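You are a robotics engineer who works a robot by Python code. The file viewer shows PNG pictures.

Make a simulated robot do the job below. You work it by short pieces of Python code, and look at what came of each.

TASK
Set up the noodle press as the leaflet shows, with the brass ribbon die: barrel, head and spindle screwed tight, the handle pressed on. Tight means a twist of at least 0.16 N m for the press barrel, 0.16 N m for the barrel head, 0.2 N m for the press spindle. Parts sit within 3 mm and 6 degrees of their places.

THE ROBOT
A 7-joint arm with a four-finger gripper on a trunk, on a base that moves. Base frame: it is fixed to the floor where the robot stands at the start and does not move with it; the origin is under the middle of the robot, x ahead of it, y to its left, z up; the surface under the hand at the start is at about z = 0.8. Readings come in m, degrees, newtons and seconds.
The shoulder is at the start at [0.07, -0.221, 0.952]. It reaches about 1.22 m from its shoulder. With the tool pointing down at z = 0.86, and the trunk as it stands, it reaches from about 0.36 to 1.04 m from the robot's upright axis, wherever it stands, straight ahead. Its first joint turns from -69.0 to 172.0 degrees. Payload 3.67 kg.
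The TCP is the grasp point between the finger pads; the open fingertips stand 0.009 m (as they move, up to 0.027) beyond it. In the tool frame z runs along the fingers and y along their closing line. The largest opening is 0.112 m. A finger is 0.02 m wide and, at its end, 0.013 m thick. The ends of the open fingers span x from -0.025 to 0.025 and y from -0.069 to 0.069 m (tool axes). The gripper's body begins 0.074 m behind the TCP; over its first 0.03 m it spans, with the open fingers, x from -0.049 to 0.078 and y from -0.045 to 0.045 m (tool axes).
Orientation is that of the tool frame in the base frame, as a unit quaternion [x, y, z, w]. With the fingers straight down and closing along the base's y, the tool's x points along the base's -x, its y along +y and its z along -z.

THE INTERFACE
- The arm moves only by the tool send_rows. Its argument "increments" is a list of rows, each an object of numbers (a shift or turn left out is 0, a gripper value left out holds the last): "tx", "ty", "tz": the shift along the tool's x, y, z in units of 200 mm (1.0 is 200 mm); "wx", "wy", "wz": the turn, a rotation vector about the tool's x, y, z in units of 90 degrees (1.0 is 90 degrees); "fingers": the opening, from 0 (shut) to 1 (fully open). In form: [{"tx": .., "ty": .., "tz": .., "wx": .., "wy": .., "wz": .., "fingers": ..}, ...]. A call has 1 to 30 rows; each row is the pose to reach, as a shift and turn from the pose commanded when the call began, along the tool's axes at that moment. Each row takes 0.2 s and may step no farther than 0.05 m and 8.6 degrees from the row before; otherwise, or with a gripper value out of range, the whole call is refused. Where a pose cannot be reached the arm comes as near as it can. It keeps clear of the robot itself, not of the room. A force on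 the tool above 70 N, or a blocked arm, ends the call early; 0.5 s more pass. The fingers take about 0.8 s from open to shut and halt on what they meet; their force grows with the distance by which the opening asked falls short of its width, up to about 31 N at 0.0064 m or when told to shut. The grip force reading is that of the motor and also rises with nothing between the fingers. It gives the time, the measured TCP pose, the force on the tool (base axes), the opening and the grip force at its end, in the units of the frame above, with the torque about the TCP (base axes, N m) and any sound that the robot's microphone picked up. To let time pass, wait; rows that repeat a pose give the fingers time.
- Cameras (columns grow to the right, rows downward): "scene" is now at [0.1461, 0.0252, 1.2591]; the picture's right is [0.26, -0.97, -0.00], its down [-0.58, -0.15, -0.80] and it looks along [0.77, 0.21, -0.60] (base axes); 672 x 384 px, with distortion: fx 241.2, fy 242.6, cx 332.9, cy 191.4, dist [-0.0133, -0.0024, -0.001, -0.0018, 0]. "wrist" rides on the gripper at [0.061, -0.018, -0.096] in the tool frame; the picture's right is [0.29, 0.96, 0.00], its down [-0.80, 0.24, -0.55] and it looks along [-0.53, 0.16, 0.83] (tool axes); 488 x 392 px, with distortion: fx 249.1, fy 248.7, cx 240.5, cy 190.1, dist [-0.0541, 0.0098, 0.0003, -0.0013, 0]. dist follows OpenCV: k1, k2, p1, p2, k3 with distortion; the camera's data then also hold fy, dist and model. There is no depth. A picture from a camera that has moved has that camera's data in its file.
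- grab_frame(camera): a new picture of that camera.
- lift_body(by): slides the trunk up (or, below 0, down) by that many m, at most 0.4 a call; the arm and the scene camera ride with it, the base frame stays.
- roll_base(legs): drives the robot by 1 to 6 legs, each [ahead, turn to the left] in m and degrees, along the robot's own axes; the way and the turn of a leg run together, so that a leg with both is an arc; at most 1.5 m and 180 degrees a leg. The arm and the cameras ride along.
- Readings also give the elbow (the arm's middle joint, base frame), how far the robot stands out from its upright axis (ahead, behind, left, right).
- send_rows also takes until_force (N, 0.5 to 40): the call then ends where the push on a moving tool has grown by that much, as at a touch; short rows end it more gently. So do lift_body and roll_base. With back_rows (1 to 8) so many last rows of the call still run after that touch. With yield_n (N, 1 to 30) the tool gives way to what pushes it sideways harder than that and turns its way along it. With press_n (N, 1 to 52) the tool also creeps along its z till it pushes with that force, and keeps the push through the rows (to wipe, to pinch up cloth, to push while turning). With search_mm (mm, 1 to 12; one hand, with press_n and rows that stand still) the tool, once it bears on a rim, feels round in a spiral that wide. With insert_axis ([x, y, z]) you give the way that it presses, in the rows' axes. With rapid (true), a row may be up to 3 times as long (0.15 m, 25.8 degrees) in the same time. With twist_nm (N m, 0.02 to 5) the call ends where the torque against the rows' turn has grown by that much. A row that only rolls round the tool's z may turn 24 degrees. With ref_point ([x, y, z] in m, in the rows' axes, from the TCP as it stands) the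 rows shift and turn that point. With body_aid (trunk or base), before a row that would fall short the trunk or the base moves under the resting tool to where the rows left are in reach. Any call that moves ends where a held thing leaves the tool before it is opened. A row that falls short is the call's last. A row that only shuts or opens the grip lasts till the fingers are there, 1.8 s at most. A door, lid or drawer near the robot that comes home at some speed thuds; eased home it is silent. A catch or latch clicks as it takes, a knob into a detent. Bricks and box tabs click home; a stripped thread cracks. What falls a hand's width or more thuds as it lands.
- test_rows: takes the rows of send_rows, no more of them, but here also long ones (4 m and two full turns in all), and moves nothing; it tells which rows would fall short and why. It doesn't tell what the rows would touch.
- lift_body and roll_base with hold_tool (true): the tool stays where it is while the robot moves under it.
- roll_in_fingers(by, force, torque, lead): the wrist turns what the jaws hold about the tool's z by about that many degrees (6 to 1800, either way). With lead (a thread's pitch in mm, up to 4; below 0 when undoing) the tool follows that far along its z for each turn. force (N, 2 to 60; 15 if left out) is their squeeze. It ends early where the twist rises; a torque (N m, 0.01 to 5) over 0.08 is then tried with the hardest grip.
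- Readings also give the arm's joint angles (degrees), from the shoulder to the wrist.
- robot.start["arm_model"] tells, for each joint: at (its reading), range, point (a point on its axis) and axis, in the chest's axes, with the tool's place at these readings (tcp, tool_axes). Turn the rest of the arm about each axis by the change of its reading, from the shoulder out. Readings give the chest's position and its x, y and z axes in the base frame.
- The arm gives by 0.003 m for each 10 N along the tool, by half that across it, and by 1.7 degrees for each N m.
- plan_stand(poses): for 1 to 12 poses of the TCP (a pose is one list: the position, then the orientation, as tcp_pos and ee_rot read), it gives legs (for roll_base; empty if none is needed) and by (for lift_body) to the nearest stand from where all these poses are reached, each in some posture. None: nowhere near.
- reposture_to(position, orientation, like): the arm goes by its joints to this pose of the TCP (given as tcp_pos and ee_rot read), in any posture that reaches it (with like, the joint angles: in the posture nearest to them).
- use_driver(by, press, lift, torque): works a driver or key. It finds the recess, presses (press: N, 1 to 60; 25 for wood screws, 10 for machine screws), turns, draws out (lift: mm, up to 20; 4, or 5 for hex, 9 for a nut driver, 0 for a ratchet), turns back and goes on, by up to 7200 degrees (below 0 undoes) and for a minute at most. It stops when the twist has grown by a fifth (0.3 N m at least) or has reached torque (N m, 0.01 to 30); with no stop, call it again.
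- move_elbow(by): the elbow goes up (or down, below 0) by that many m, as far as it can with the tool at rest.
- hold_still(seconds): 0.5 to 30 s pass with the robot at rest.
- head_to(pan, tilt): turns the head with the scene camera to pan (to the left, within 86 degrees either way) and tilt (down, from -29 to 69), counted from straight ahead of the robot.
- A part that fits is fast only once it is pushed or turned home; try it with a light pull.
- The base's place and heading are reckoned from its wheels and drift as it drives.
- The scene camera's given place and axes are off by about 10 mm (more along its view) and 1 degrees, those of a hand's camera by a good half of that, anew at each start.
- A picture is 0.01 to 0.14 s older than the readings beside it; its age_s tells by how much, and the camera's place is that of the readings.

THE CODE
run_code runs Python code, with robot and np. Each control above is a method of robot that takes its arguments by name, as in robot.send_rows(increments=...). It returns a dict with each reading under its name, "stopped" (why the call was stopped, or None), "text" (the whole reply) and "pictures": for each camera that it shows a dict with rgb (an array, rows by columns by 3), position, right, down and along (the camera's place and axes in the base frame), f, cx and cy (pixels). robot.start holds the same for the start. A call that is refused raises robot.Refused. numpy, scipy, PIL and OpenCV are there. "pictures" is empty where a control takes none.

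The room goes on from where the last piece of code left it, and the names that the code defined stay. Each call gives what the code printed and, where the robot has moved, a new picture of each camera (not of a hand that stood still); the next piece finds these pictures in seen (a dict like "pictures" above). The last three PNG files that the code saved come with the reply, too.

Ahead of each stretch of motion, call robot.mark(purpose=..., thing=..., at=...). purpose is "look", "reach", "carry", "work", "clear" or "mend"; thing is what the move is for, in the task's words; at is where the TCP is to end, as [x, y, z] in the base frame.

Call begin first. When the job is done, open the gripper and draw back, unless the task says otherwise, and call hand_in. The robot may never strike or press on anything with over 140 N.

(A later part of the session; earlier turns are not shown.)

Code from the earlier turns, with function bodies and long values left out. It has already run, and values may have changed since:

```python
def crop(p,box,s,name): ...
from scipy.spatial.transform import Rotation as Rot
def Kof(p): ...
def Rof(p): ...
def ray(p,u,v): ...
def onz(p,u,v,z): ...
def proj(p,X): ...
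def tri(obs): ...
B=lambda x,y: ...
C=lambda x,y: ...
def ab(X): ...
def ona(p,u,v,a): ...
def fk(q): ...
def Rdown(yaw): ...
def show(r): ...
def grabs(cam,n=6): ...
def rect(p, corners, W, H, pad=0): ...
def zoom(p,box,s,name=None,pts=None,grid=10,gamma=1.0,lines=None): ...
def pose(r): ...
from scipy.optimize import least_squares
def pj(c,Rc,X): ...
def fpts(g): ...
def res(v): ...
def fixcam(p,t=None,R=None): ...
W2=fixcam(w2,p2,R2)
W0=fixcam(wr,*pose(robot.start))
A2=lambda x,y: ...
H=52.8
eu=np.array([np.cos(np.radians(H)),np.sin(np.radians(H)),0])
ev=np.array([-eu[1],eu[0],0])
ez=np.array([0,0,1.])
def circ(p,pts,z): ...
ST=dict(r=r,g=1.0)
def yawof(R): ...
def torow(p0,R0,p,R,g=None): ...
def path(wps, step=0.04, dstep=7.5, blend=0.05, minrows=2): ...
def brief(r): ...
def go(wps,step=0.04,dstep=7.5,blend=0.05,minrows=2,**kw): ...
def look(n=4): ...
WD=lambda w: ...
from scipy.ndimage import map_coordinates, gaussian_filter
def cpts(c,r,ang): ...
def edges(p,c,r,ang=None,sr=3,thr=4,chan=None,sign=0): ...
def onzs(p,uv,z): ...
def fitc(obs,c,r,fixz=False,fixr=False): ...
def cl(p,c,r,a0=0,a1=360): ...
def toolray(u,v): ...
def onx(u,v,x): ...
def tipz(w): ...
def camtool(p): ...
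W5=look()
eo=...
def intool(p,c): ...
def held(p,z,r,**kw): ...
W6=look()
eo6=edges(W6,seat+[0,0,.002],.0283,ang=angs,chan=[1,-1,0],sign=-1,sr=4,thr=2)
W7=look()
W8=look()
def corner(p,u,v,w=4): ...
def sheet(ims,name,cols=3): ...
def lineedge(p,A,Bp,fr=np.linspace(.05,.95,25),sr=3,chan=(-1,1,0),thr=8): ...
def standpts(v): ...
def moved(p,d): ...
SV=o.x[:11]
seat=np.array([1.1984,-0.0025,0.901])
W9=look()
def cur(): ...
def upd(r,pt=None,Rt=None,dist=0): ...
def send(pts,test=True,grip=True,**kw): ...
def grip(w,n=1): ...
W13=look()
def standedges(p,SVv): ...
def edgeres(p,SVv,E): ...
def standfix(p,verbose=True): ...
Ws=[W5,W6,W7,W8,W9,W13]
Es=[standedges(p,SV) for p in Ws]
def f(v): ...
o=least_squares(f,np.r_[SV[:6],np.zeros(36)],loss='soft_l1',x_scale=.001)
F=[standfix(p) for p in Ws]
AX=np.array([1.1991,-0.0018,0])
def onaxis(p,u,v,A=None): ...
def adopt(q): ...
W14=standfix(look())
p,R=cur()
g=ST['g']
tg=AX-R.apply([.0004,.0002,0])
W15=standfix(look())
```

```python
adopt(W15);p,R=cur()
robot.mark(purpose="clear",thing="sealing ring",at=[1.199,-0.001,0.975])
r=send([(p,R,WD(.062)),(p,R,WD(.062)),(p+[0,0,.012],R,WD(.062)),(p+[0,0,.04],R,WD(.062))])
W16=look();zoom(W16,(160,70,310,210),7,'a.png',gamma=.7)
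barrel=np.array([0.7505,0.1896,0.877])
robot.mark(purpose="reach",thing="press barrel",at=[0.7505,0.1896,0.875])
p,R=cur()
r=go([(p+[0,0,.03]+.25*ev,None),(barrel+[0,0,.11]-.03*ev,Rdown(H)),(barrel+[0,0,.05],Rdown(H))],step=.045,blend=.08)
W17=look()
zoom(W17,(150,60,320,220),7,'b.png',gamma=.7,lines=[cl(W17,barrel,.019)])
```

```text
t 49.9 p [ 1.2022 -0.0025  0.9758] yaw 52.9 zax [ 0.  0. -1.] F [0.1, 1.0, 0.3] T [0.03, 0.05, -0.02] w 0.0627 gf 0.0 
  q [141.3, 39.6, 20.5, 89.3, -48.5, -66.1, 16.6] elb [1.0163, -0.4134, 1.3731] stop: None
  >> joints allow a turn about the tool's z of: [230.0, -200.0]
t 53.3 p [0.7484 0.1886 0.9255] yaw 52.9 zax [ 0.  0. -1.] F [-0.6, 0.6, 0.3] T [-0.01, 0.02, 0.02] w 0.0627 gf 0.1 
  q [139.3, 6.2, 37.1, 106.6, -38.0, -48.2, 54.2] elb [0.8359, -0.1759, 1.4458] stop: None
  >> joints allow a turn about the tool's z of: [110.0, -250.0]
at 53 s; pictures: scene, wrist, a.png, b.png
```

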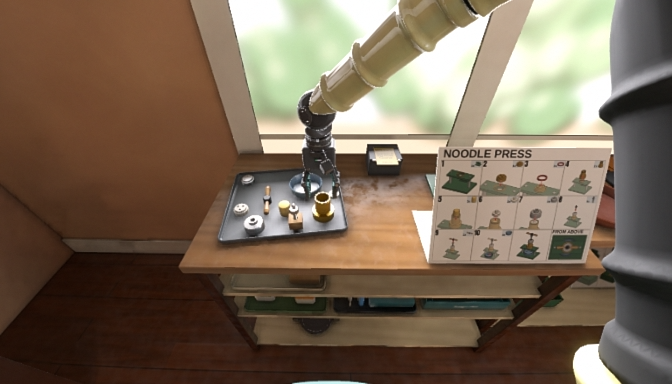

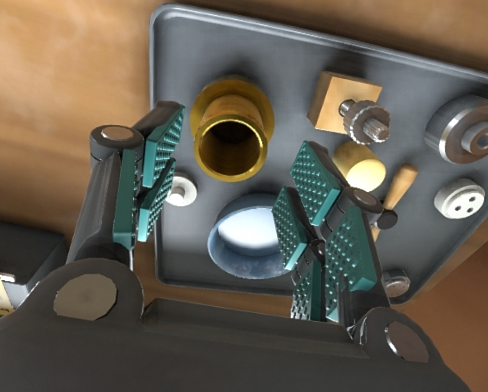

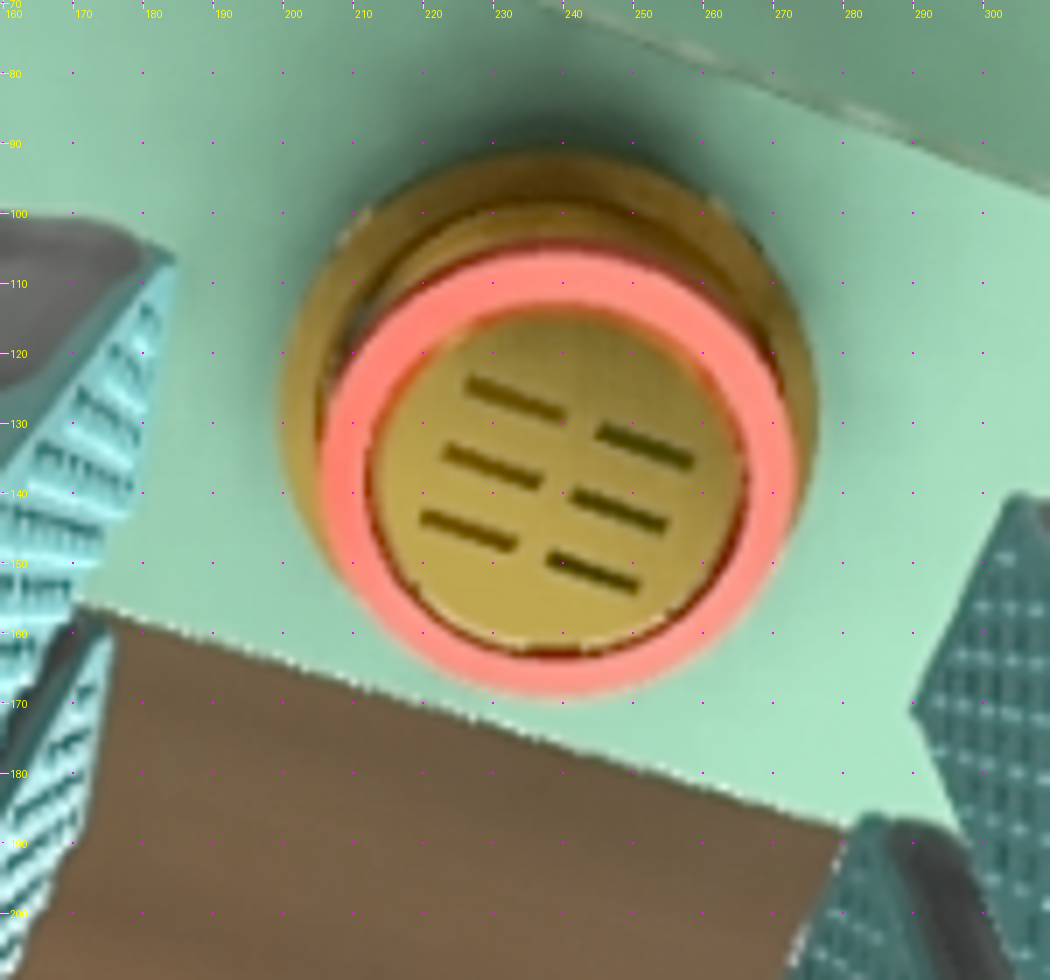

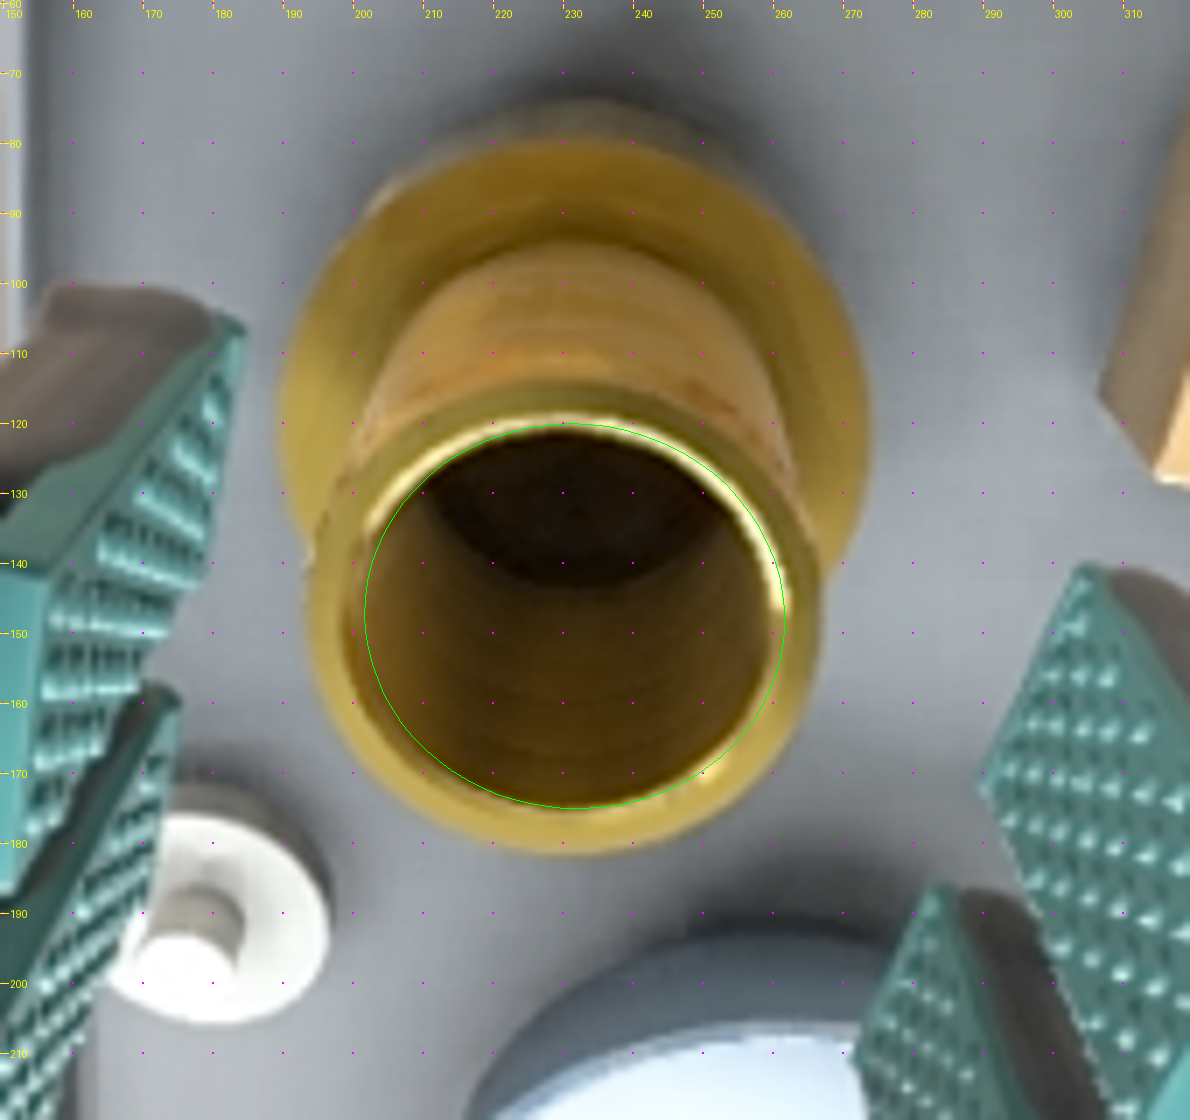

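```python
b0=np.array([0.7512,0.189,0.877])
et=edges(W17,b0,.0232,ang=np.arange(H-100,H+100,5),chan=[1,1,-2],sign=-1,sr=3)
ei=[(p,edges(p,b0,.0188,chan=[1,1,1],sign=1,sr=3)) for p in(W2,W17,W0)]
print('inner',fitc(ei,b0,.019),fitc(ei[:2],b0,.019))
for z in(.875,.877,.879):print('top',fitc([(W17,et)],np.r_[b0[:2],z],.023,fixz=True))
ef=edges(W17,np.r_[b0[:2],.827],.034,ang=np.arange(H+75,H+285,5),chan=[1,1,-2],sign=-1,sr=5)
for z in(.823,.826,.829):print('flange',fitc([(W17,ef)],np.r_[b0[:2],z],.034,fixz=True))
print('piston knob',tri([(W2,180,137),(W17,176,198)]))
zoom(W17,(295,55,420,205),8,'a.png',gamma=.9)
zoom(W17,(405,80,488,230),7,'b.png',gamma=.9)
```

```text
inner (array([0.7517, 0.1898, 0.8764]), np.float64(0.018988419307131615), 0.29) (array([0.7522, 0.1909, 0.8733]), np.float64(0.019276099294466015), 0.18)
top (array([0.7521, 0.1907, 0.875 ]), np.float64(0.023735102004645157), 0.05)
top (array([0.7517, 0.1898, 0.877 ]), np.float64(0.0234123908776389), 0.05)
top (array([0.7513, 0.189 , 0.879 ]), np.float64(0.023089679752269162), 0.05)
flange (array([0.7524, 0.1915, 0.823 ]), np.float64(0.03471986991456388), 0.07)
flange (array([0.7519, 0.1905, 0.826 ]), np.float64(0.034196712796309314), 0.07)
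flange (array([0.7515, 0.1896, 0.829 ]), np.float64(0.03367355565648446), 0.07)
piston knob (array([0.8316, 0.2423, 0.822 ]), [0.0005, 0.0005])
at 53 s; pictures: a.png, b.png
```

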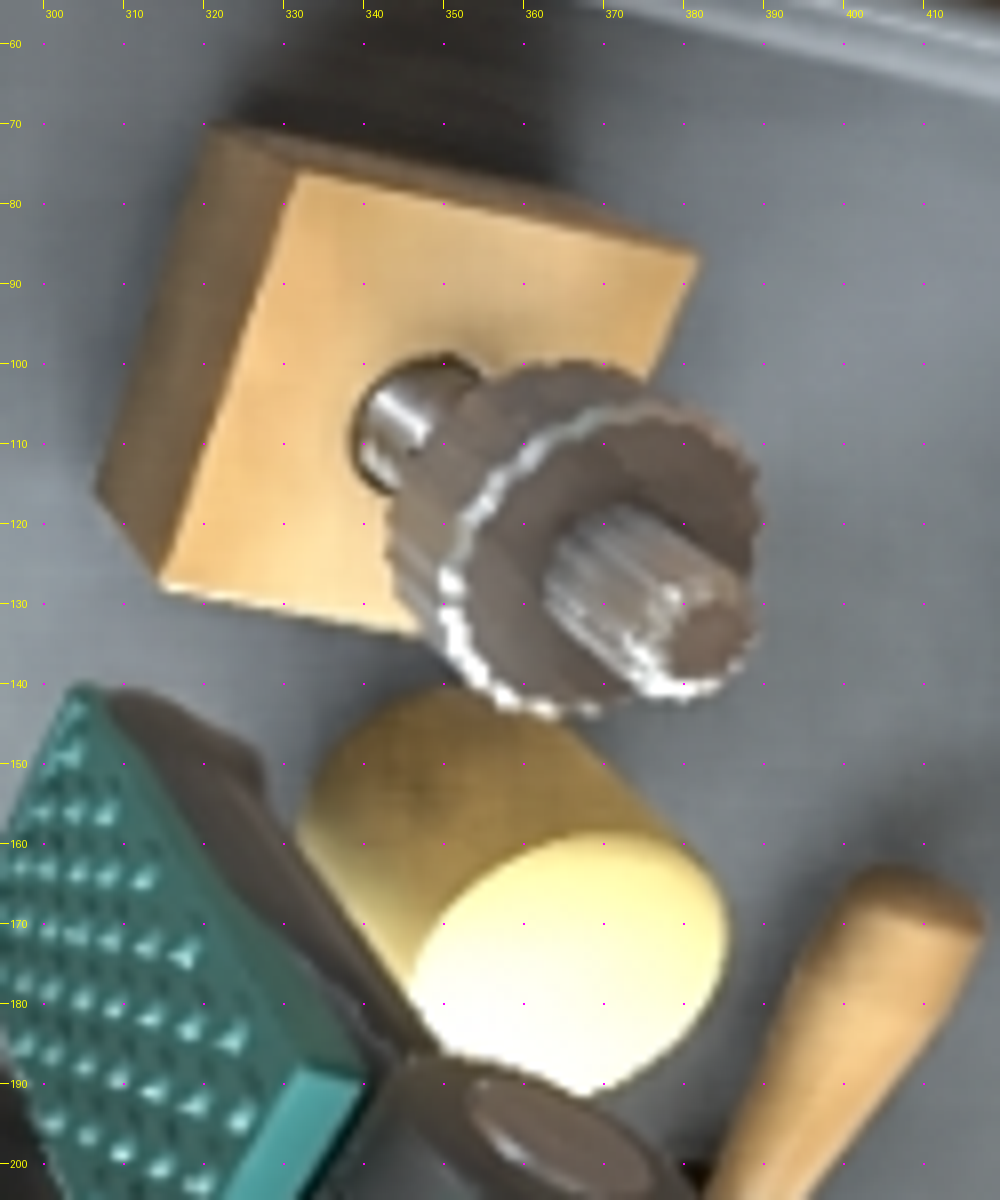

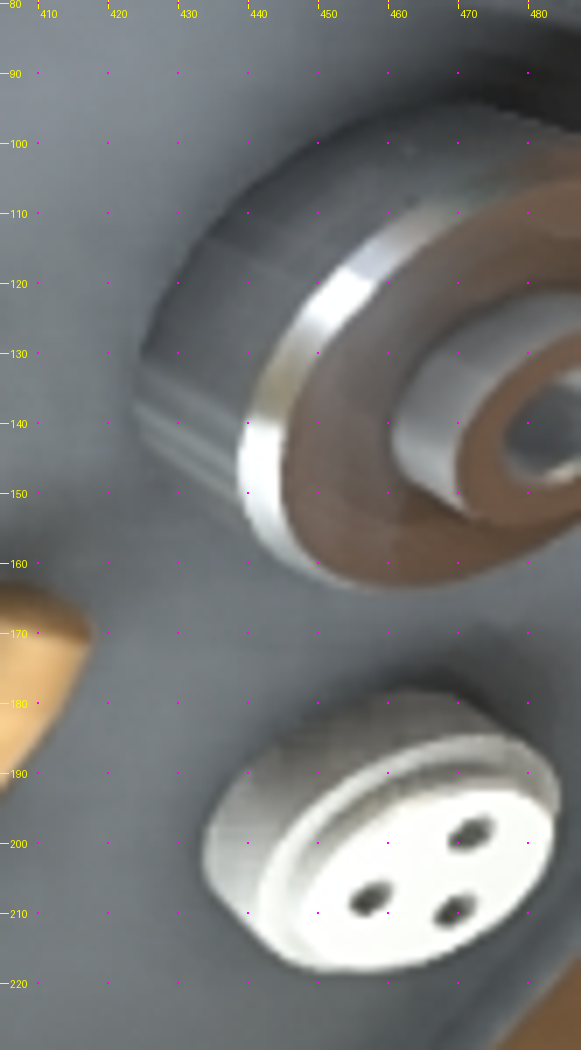

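```python
barrel=np.array([0.7518,0.190,0.8765]);R=Rdown(H)
r=go([(np.r_[barrel[:2],.905],R),(np.r_[barrel[:2],.872],R)],step=.018,blend=.01)
W18=look();et=edges(W18,barrel,.0235,ang=np.arange(H-60,H+60,5),chan=[1,1,-2],sign=-1,sr=6)
ei=edges(W18,barrel,.019,chan=[1,1,1],sign=1,sr=6)
f=fitc([(W18,ei)],barrel,.019,fixr=True);print(f,intool(W18,f[0]))
zoom(W18,(150,80,320,250),6,'a.png',np.r_[et,ei],gamma=.7)
```

```text
t 54.9 p [0.7519 0.1905 0.8732] yaw 52.9 zax [ 0.  0. -1.] F [0.5, 0.3, 0.6] T [-0.03, 0.0, 0.01] w 0.0627 gf 0.1 
  q [135.7, 4.4, 34.8, 106.8, -40.2, -43.5, 55.4] elb [0.8426, -0.1499, 1.4261] stop: None
  >> joints allow a turn about the tool's z of: [110.0, -250.0]
(array([0.7505, 0.187 , 0.8806]), np.float64(0.019), 0.51) [ 0.0033 -0.0008 -0.0081]
at 55 s; pictures: scene, wrist, a.png
```

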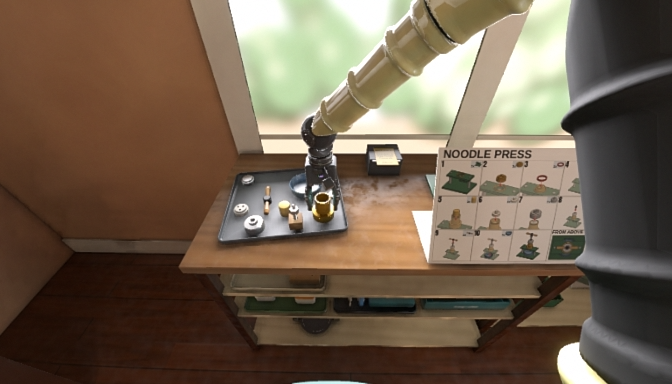

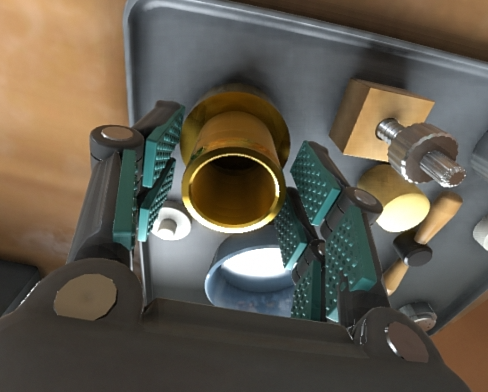

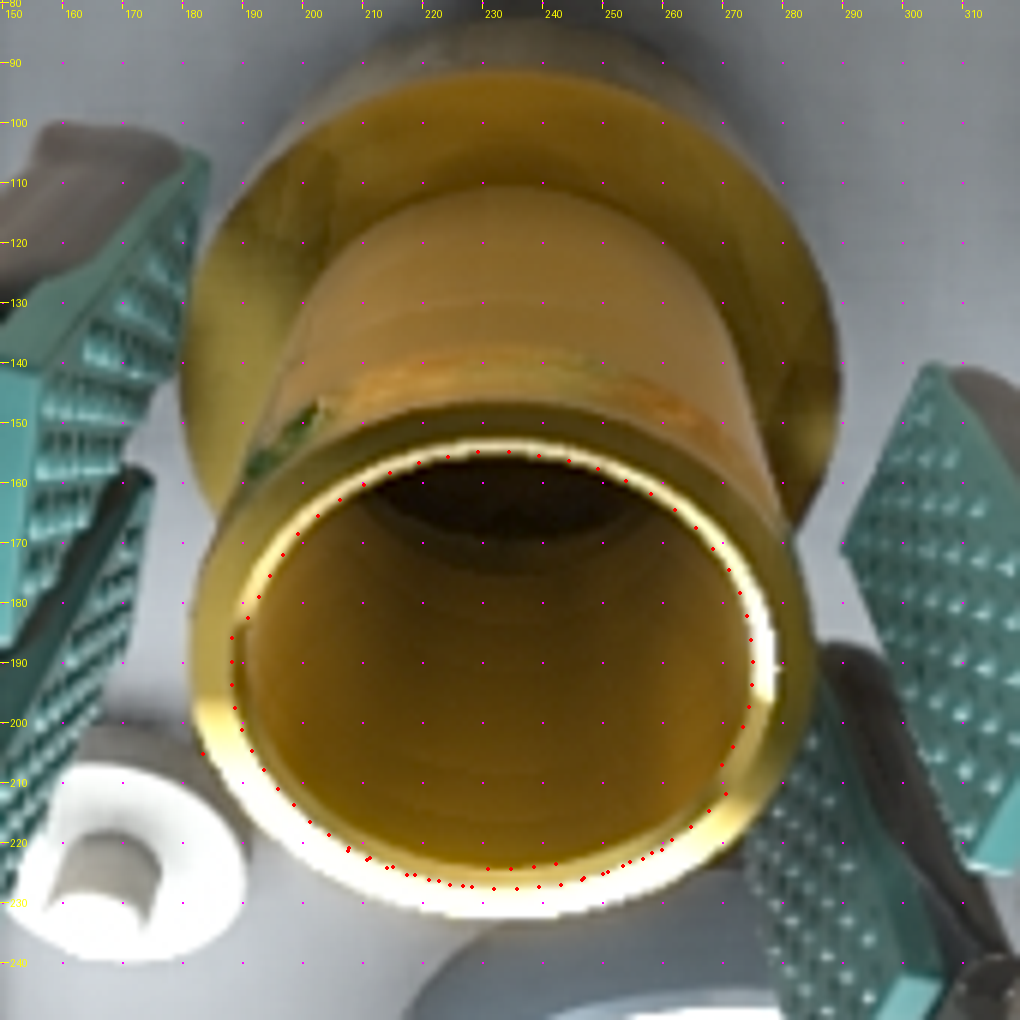

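```python
rim=[(181.4,190),(285.6,191),(233,146.4),(233,232.7)]
for z in(.875,.877,.879):
    c=circ(W18,rim,z);print(z,c,intool(W18,np.r_[c[0],z]))
fl=[(179.7,140),(289.8,143),(234,91.3),(203,100.3),(270,104)]
for z in(.825,.827,.829):
    c=circ(W18,fl,z);print(z,c,intool(W18,np.r_[c[0],z]))
r=grip(0)
W19=look();zoom(W19,(150,80,320,250),6,'a.png',gamma=.7)
```

```text
0.875 (array([0.7515, 0.1908]), np.float64(0.02401718939796605), np.float64(9.717616077716904e-05)) [-0.0002  0.0006 -0.0025]
0.877 (array([0.751 , 0.1895]), np.float64(0.023505385669793155), np.float64(9.510534722154585e-05)) [ 0.0011  0.0003 -0.0045]
0.879 (array([0.7504, 0.1882]), np.float64(0.022993581941635546), np.float64(9.303453366585627e-05)) [ 0.0025 -0.0001 -0.0065]
0.825 (array([0.7513, 0.1905]), np.float64(0.034375417744141455), np.float64(9.388149816296433e-05)) [0.0001 0.0006 0.0475]
0.827 (array([0.751 , 0.1896]), np.float64(0.033897493917789775), np.float64(9.257625715723465e-05)) [0.001  0.0004 0.0455]
0.829 (array([0.7506, 0.1888]), np.float64(0.03341957009140836), np.float64(9.127101615156465e-05)) [0.0019 0.0001 0.0435]
t 56.0 p [0.7514 0.1904 0.8732] yaw 52.6 zax [-0.003  0.001 -1.   ] F [-0.7, -0.1, 0.7] T [0.09, 0.17, -0.01] w 0.0453 gf 30.4 
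  q [135.6, 4.4, 34.8, 106.8, -39.9, -43.5, 55.5] elb [0.8395, -0.1506, 1.426] stop: None
  >> mean force: [-1.25, -0.08, 0.58]
  >> joints allow a turn about the tool's z of: [110.0, -250.0]
at 56 s; pictures: scene, wrist, a.png
```

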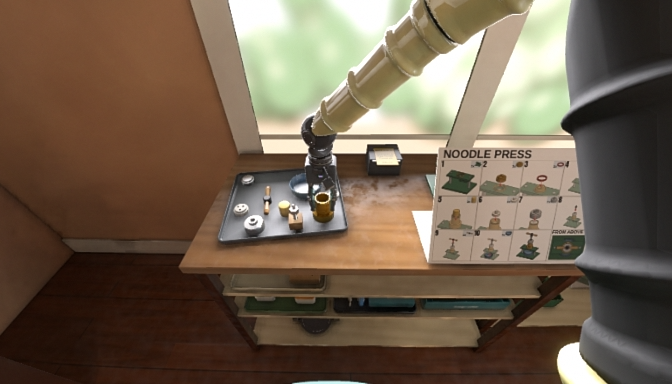

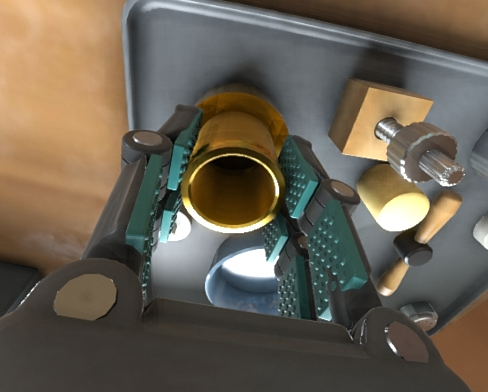

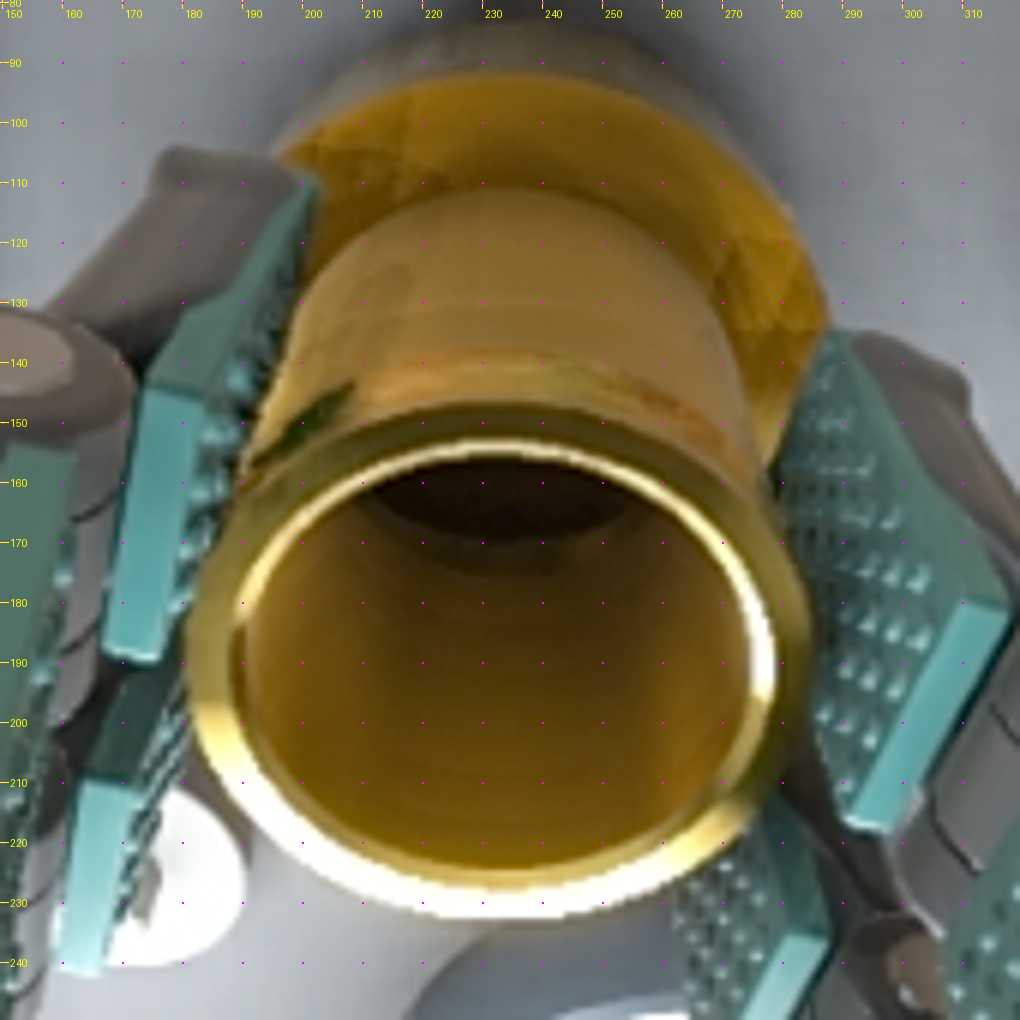

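```python
robot.mark(purpose="carry",thing="press barrel",at=[1.199,-0.002,0.968])
p,R=cur();Rs=Rdown(52.8)
r=go([(p+[0,0,.07],None),(p+[0,0,.16]-.16*ev+.08*eu,None),(AX+[0,0,1.03]+.04*ev,Rs),(AX+[0,0,.997],Rs)],step=.04,blend=.06)
W20=standfix(look());print(W20['t'],intool(W20,AX+[0,0,.9]))
zoom(W20,(150,70,320,250),6,'a.png',gamma=.7)
```

```text
t 59.9 p [ 1.1983 -0.0037  0.9979] yaw 52.6 zax [ 0.  0. -1.] F [-0.1, 0.0, -4.8] T [0.02, 0.0, 0.01] w 0.0444 gf 28.9 
  q [142.5, 39.7, 21.5, 88.9, -48.4, -68.4, 17.0] elb [1.0138, -0.4209, 1.3757] stop: None
  >> joints allow a turn about the tool's z of: [230.0, -200.0]
standfix [ 1.194  -0.1837 -0.0257] [-0.0022  0.018  -0.0959] [33, 14, 10, 1] 0.12059547017465994
[ 1.1996 -0.0036  0.9977] [-0.0011  0.0015  0.0977]
at 60 s; pictures: scene, wrist, a.png
```

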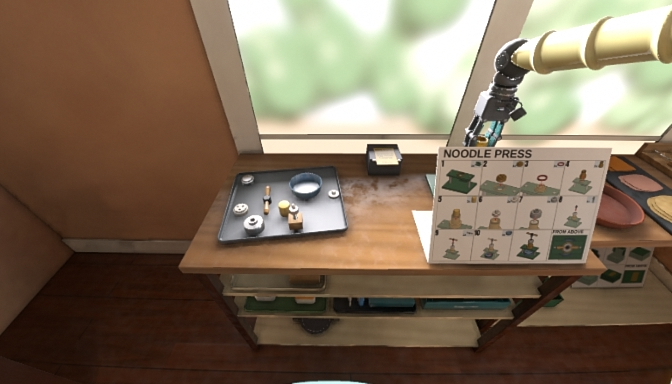

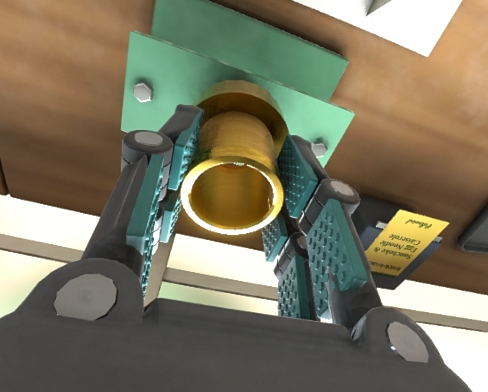

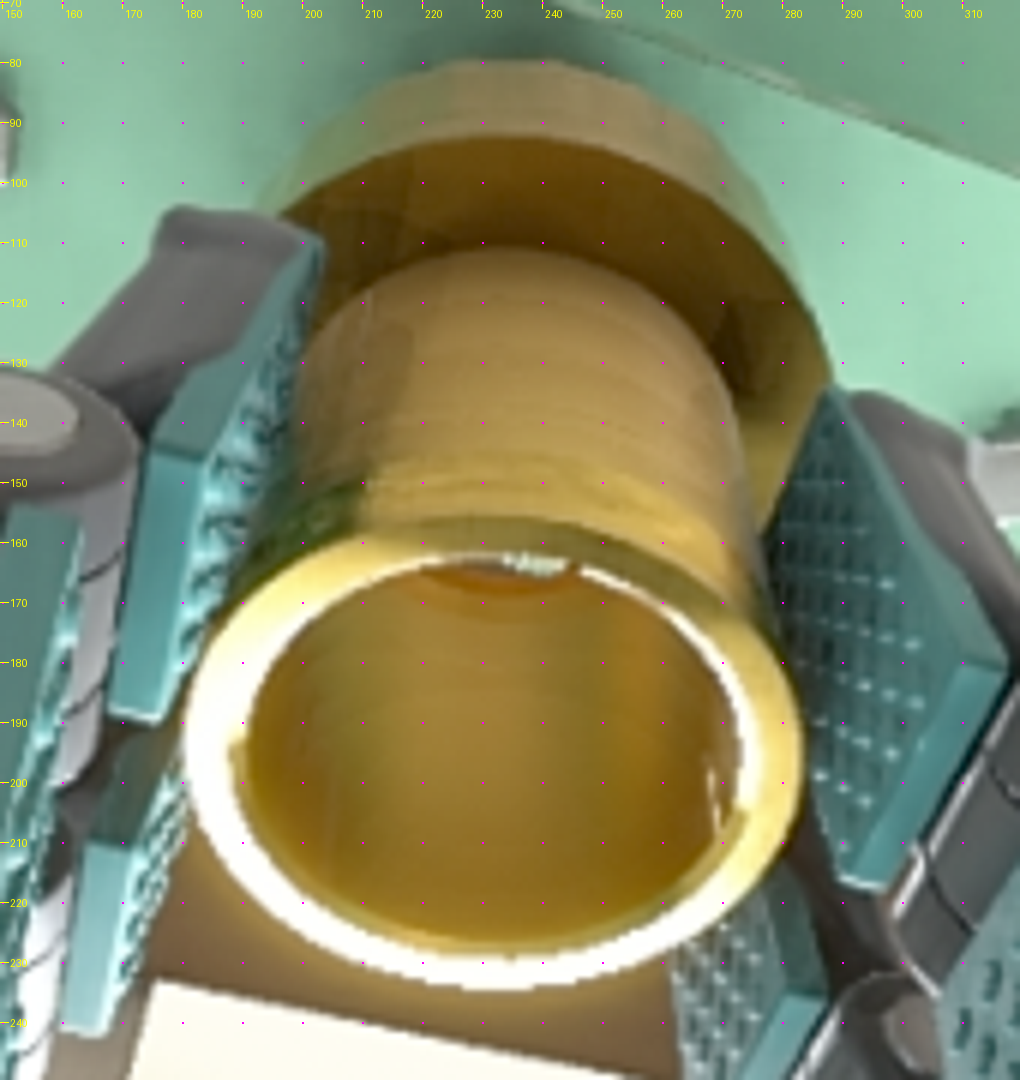

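```python
def toolcam(p):
    q=dict(p);q['t']=np.zeros(3);q['R']=Rot.identity();return fixcam(q)
def axcirc(c,tilt,s,r,ang):
    Rr=Rot.from_rotvec([tilt[0],tilt[1],0]);a=np.radians(ang)
    return c+Rr.apply(np.c_[r*np.cos(a),r*np.sin(a),np.full(len(a),s)])
def curved(q,c,tilt,s,r,uv):
    P=proj(q,axcirc(c,tilt,s,r,np.linspace(0,360,361)));uv=np.array(uv,float)
    d=np.linalg.norm(P[None]-uv[:,None],axis=2);k=d.argmin(1);t=P[(k+1)%360]-P[(k-1)%360];t/=np.linalg.norm(t,axis=1)[:,None]
    e=uv-P[k];return e[:,0]*t[:,1]-e[:,1]*t[:,0]
def snap(p,uv,cen,sr=2,chan=None):
    im=p['rgb'].astype(float);s=np.arange(-sr,sr+.01,.1);out=[]
    for x in np.array(uv,float):
        n=x-cen;n/=np.linalg.norm(n);t=np.array([n[1],-n[0]])
        sm=lambda ss:np.array([np.mean([map_coordinates(im[...,k],[x[1]+ss*n[1]+j*t[1],x[0]+ss*n[0]+j*t[0]],order=1) for j in(-1,0,1)],0) for k in range(3)])
        g=np.linalg.norm(sm(s+.7)-sm(s-.7),axis=0);out.append(x+n*s[g.argmax()])
    return np.array(out)
o18=dict(rim=snap(W18,rim+[(200,222),(266,222),(260,153)],np.array([233,190.])),fl=snap(W18,fl,np.array([234,141.])),ju=snap(W18,[(234,110.3),(215,115),(255,116)],np.array([234,150.])),bo=[(234,82.5)])
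o20=dict(rim=snap(W20,[(180.2,194),(283.7,196),(232,155.5),(232,234.5),(200,226),(264,226),(255,159.5),(192,171)],np.array([232,195.])),fl=snap(W20,[(234,92),(210,97.5),(260,97.5),(275,110),(286,128)],np.array([234,141.])),ju=snap(W20,[(234,110.7),(215,115),(255,116)],np.array([234,150.])),bo=snap(W20,[(234,79.3),(215,82.5),(255,83)],np.array([234,125.])))
T18=toolcam(W18)
def bres(ob,c,tilt,m): return np.concatenate([curved(T18,c,tilt,s,rr,ob[k]) for k,s,rr in[('rim',0,.0236),('fl',m[0],m[1]),('ju',m[0],m[2]),('bo',m[3],m[1])]])
o=least_squares(lambda v:np.r_[bres(o18,v[:3],[0,0],v[3:])/.3,(v[6]-.073)/.001],[0,0,-.004,.05,.034,.0228,.073],x_scale=.001);BM=o.x[3:];print(o.x,o.fun.round(1))
def bfit(ob):
    o=least_squares(lambda v:bres(ob,v[:3],v[3:],BM),[0,0,-.004,0,0.05],x_scale=[.001]*3+[.02]*2);print('top',o.x[:3],'tilt',np.degrees(o.x[3:]),'bottom',axcirc(o.x[:3],o.x[3:],BM[3],0,[0])[0],o.fun.round(1));return o.x
bx=bfit(o20)
zoom(W20,(150,70,320,250),6,'a.png',np.concatenate(list(o20.values())),gamma=.7,lines=[proj(T18,axcirc(bx[:3],bx[3:],s,rr,np.linspace(0,360,90))) for s,rr in[(0,.0236),(BM[0],BM[1]),(BM[3],BM[1])]])
sn=grabs('scene');zoom(sn,(450,90,520,160),12,'b.png')
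```

```text
[ 0.0011  0.0002 -0.0046  0.0498  0.0339  0.0232  0.0736] [ 0.3 -0.6  0.4 -0.1  0.7 -0.3 -0.5 -1.1  0.9 -0.1 -0.2  0.  -0.1 -0.1  0.2  0.6  0.6]
top [-0.0024  0.0002 -0.004 ] tilt [0.4129 4.361 ] bottom [ 0.0032 -0.0003  0.0694] [-0.4 -0.3  0.2  0.5  0.1 -0.1  0.2  0.2 -0.7 -0.5 -0.4 -0.1  0.2  0.1  0.1  0.1  0.1  0.7  0.3]
at 60 s; pictures: a.png, b.png
```

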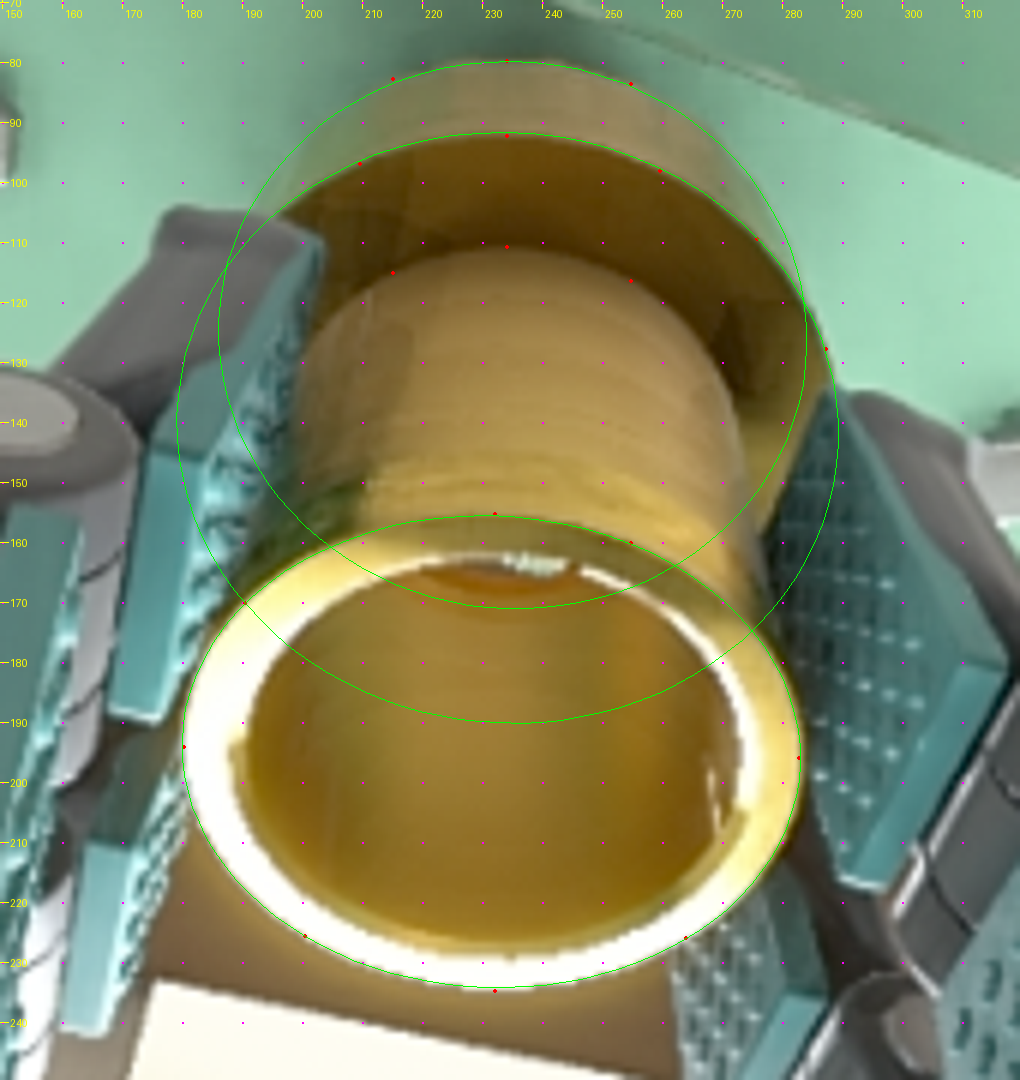

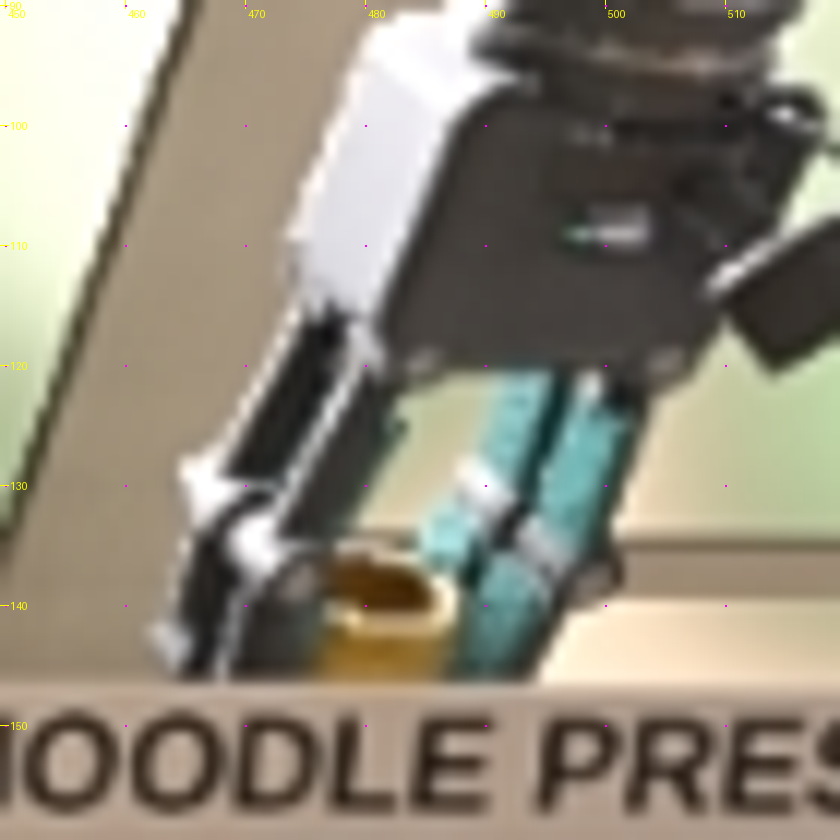

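```python
adopt(W20)
Rb=Rot.from_rotvec([bx[3],bx[4],0]);bot=axcirc(bx[:3],bx[3:],BM[3],0,[0])[0]
Rt=Rdown(52.8)*Rb.inv()
tb=lambda z:AX+[0,0,z]-Rt.apply(bot)
print(tb(.92),cur()[0],cur()[0]+cur()[1].apply(bot))
r=go([(tb(.921),Rt),(tb(.906),Rt)],step=.006,dstep=2.5,blend=.004,until_force=6)
W21=standfix(look());print(W21['t'],intool(W21,AX+[0,0,.906]),bot)
def bsnap(p,prev): return {k:snap(p,v,np.array(c)) for (k,v),c in zip(prev.items(),[(232,195.),(234,141.),(234,150.),(234,125.)])}
o21=bsnap(W21,o20);bx=bfit(o21)
bot=axcirc(bx[:3],bx[3:],BM[3],0,[0])[0];print('bottom',W21['t']+W21['R'].apply(bot),'axis',(W21['R']*Rot.from_rotvec([bx[3],bx[4],0])).apply([0,0,1]))
zoom(W21,(150,70,320,250),6,'a.png',np.concatenate(list(o21.values())),gamma=.7)
```

```text
[ 1.198  -0.0036  0.9894] [ 1.1996 -0.0036  0.9977] [ 1.1979 -0.0063  0.9283]
t 61.4 p [ 1.2001 -0.0016  0.9781] yaw 52.6 zax [ 0.042  0.059 -0.997] F [0.1, 0.3, -4.2] T [-0.01, -0.02, -0.02] w 0.0444 gf 29.2 
  q [142.9, 40.6, 20.2, 92.0, -51.0, -61.9, 19.0] elb [1.0181, -0.4304, 1.3724] stop: None
  >> joints allow a turn about the tool's z of: [230.0, -200.0]
standfix [1.4534 1.2718 0.066 ] [ 0.0047 -0.015  -0.108 ] [30, 14, 11, 3] 0.10851161393808668
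[ 1.2003 -0.0015  0.9766] [0.0063 0.0004 0.0703] [ 0.0032 -0.0003  0.0694]
top [-0.0024  0.0002 -0.004 ] tilt [0.432  4.3772] bottom [ 0.0032 -0.0003  0.0694] [-0.4 -0.3  0.3  0.5  0.1 -0.1  0.2  0.1 -0.7 -0.5 -0.3 -0.1  0.   0.1  0.1  0.1  0.1  0.5  0.6]
bottom [1.2014 0.0001 0.9072] axis [ 0.0008 -0.0018 -1.    ]
at 61 s; pictures: scene, wrist, a.png
```

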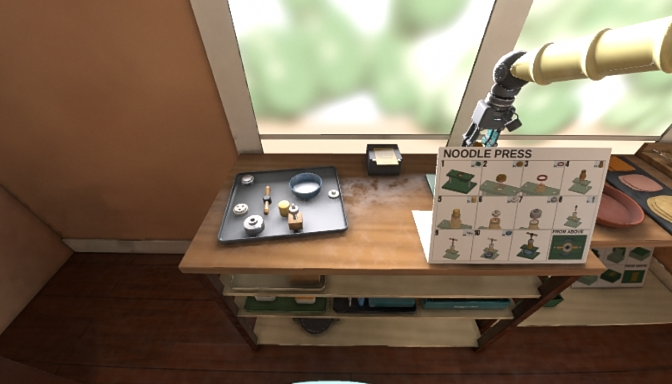

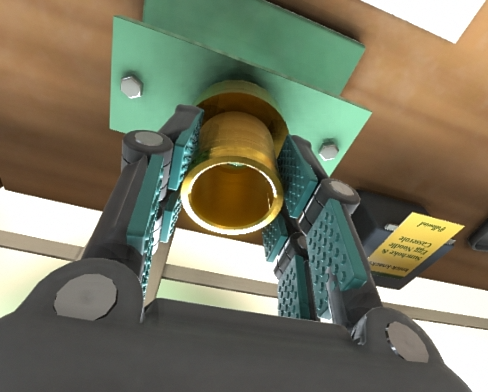

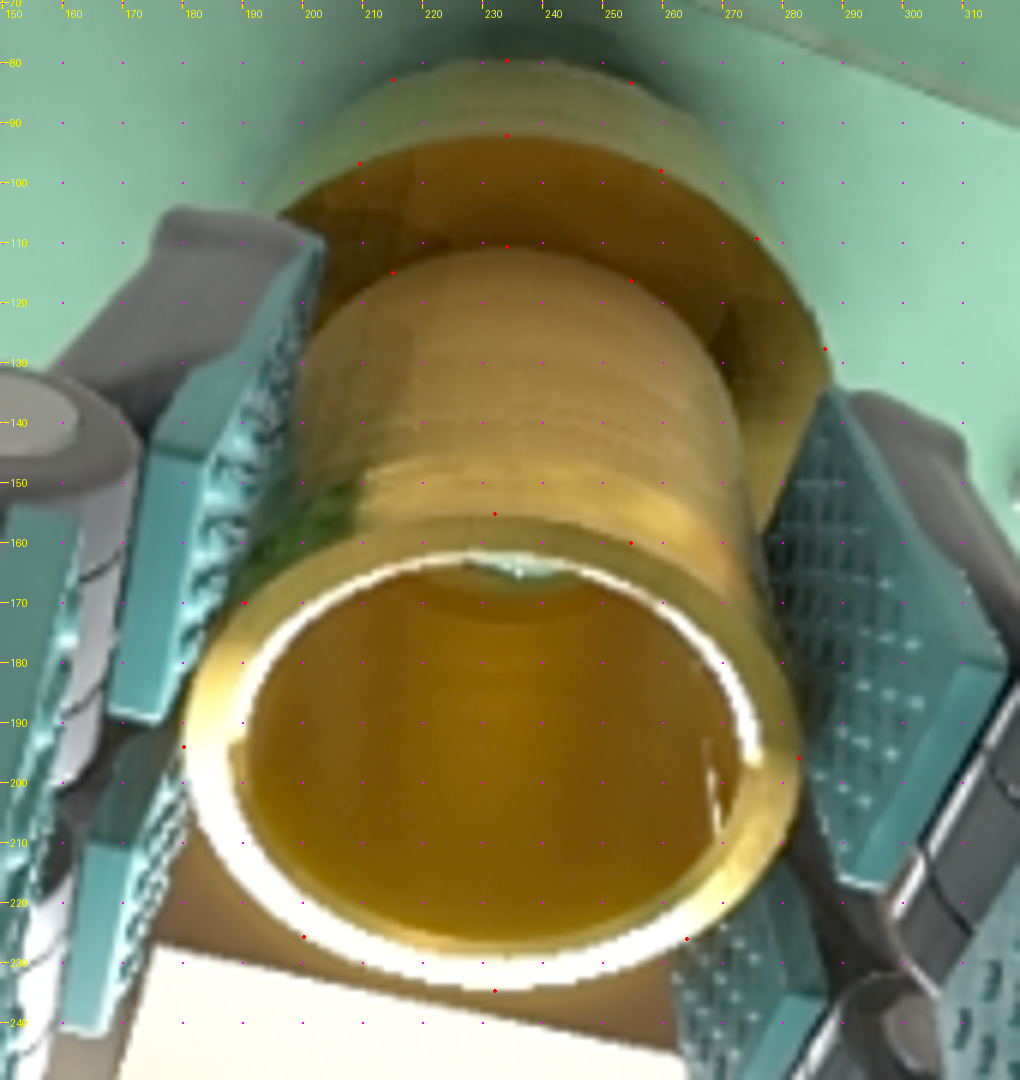

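```python
adopt(W21);g=ST['g']
r=send([(tb(z),Rt,g) for z in(.907,.9055,.904,.902,.900,.898,.896,.894,.892,.890)],until_force=9)
W22=standfix(look())
o22=bsnap(W22,o21);bx=bfit(o22)
bot=axcirc(bx[:3],bx[3:],BM[3],0,[0])[0];print('bottom',W22['t']+W22['R'].apply(bot),'axis',(W22['R']*Rot.from_rotvec([bx[3],bx[4],0])).apply([0,0,1]))
zoom(W22,(150,70,320,250),6,'a.png',np.concatenate(list(o22.values())),gamma=.7)
```

```text
t 63.4 p [ 1.1997 -0.0054  0.9696] yaw 52.5 zax [ 0.044  0.06  -0.997] F [4.1, -0.3, -3.7] T [0.03, 0.05, 0.04] w 0.0444 gf 28.8 
  q [142.8, 41.3, 20.5, 92.8, -52.2, -61.6, 19.9] elb [1.0204, -0.4346, 1.3673] stop: stopped in row 7: the force on the tool changed by as much as was asked; the commanded pose now lies on the row's line, as far along as the tool got
  >> joints allow a turn about the tool's z of: [230.0, -200.0]
  >> stopped in row 7: the force on the tool changed by as much as was asked; the commanded pose now lies on the row's line, as far along as the tool got
standfix [-1.4301  0.8968  0.5376] [ 0.0051 -0.0027 -0.1106] [28, 14, 10, 2] 0.09300297532303746
top [-0.0026 -0.     -0.0039] tilt [0.432  4.4581] bottom [ 0.0031 -0.0006  0.0695] [-0.4 -0.6  0.5  0.5 -0.1  0.   0.3  0.3 -0.6 -0.9 -0.2  0.   0.5 -0.4 -0.5 -0.1 -0.5  2.4  0.3]
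bottom [ 1.1997 -0.0029  0.9006] axis [ 0.0002 -0.0027 -1.    ]
at 63 s; pictures: scene, wrist, a.png
```

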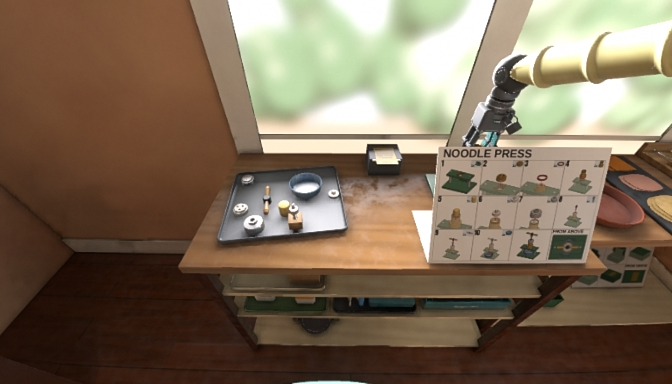

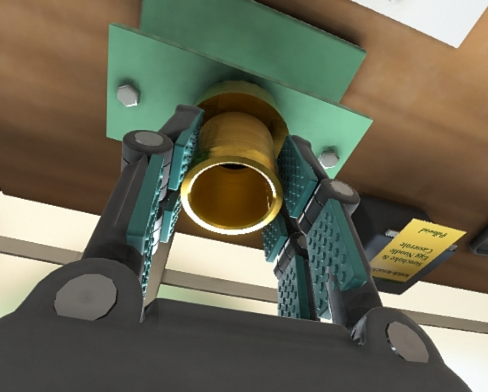

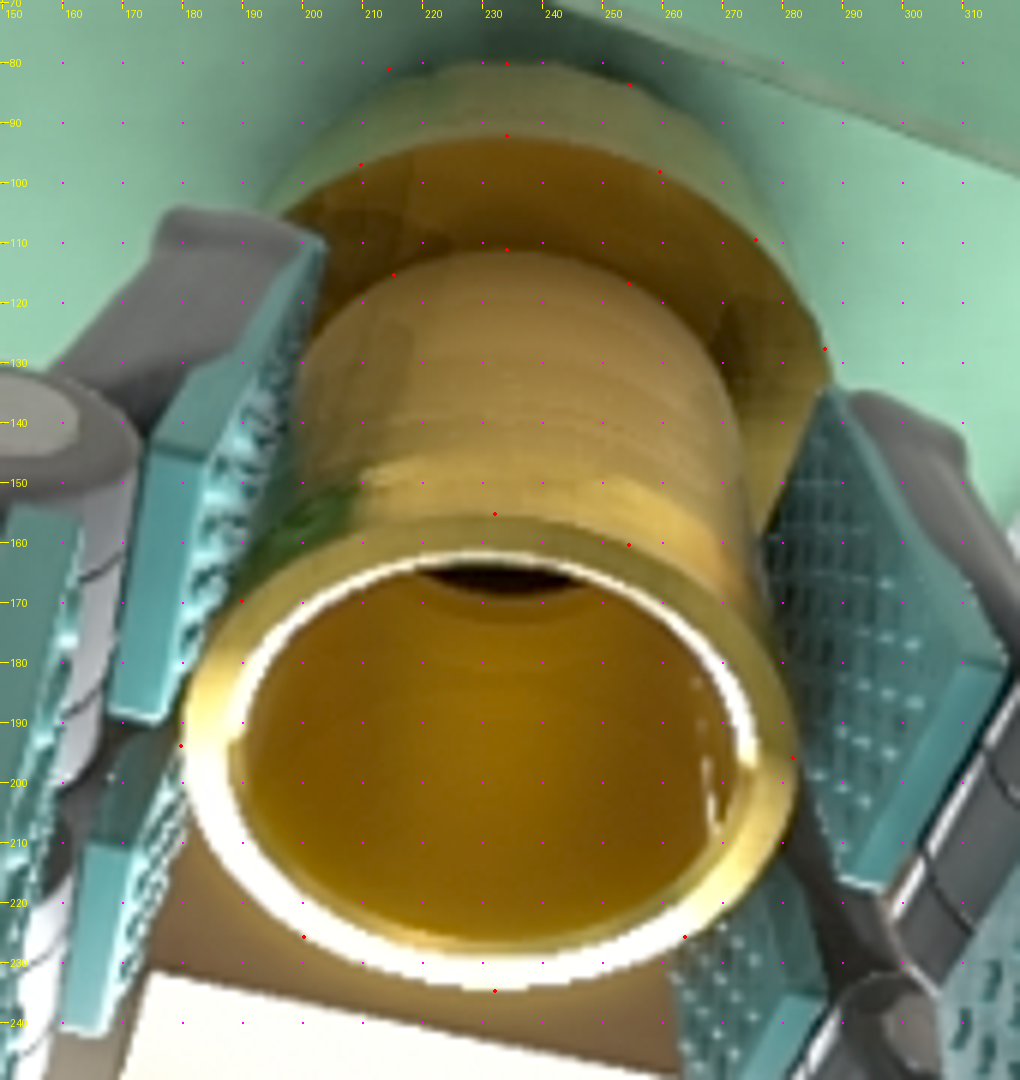

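```python
adopt(W22);p,R=cur()
robot.mark(purpose="work",thing="press barrel",at=[1.199,-0.002,0.968])
R1=Rdown(52.8);p1=AX+[0,0,.968];g=WD(.056)
mid=lambda f:(p+f*(p1-p),R*Rot.from_rotvec(f*(R.inv()*R1).as_rotvec()),g)
r=send([mid(0),mid(0),mid(.5),mid(.9),mid(1)])
W23=standfix(look());print(W23['t'])
zoom(W23,(150,70,320,250),6,'a.png',gamma=.7,lines=[cl(W23,AX+[0,0,.9+BM[3]-s],rr) for s,rr in[(0,.0236),(BM[0],BM[1]),(BM[3],BM[1])]])
```

```text
t 65.5 p [ 1.1974 -0.0022  0.9698] yaw 52.9 zax [-0.004  0.    -1.   ] F [0.3, 0.0, 0.2] T [-0.01, 0.03, 0.0] w 0.0562 gf 0.0 
  q [140.7, 40.0, 21.4, 89.8, -49.2, -66.0, 17.4] elb [1.0208, -0.4128, 1.3665] stop: None
  >> joints allow a turn about the tool's z of: [230.0, -200.0]
standfix [-1.2527  0.5505  0.88  ] [-0.0082  0.0022  0.0831] [28, 13, 8, 0] 0.09799433635233128
[ 1.1972 -0.0014  0.9696]
at 65 s; pictures: scene, wrist, a.png
```

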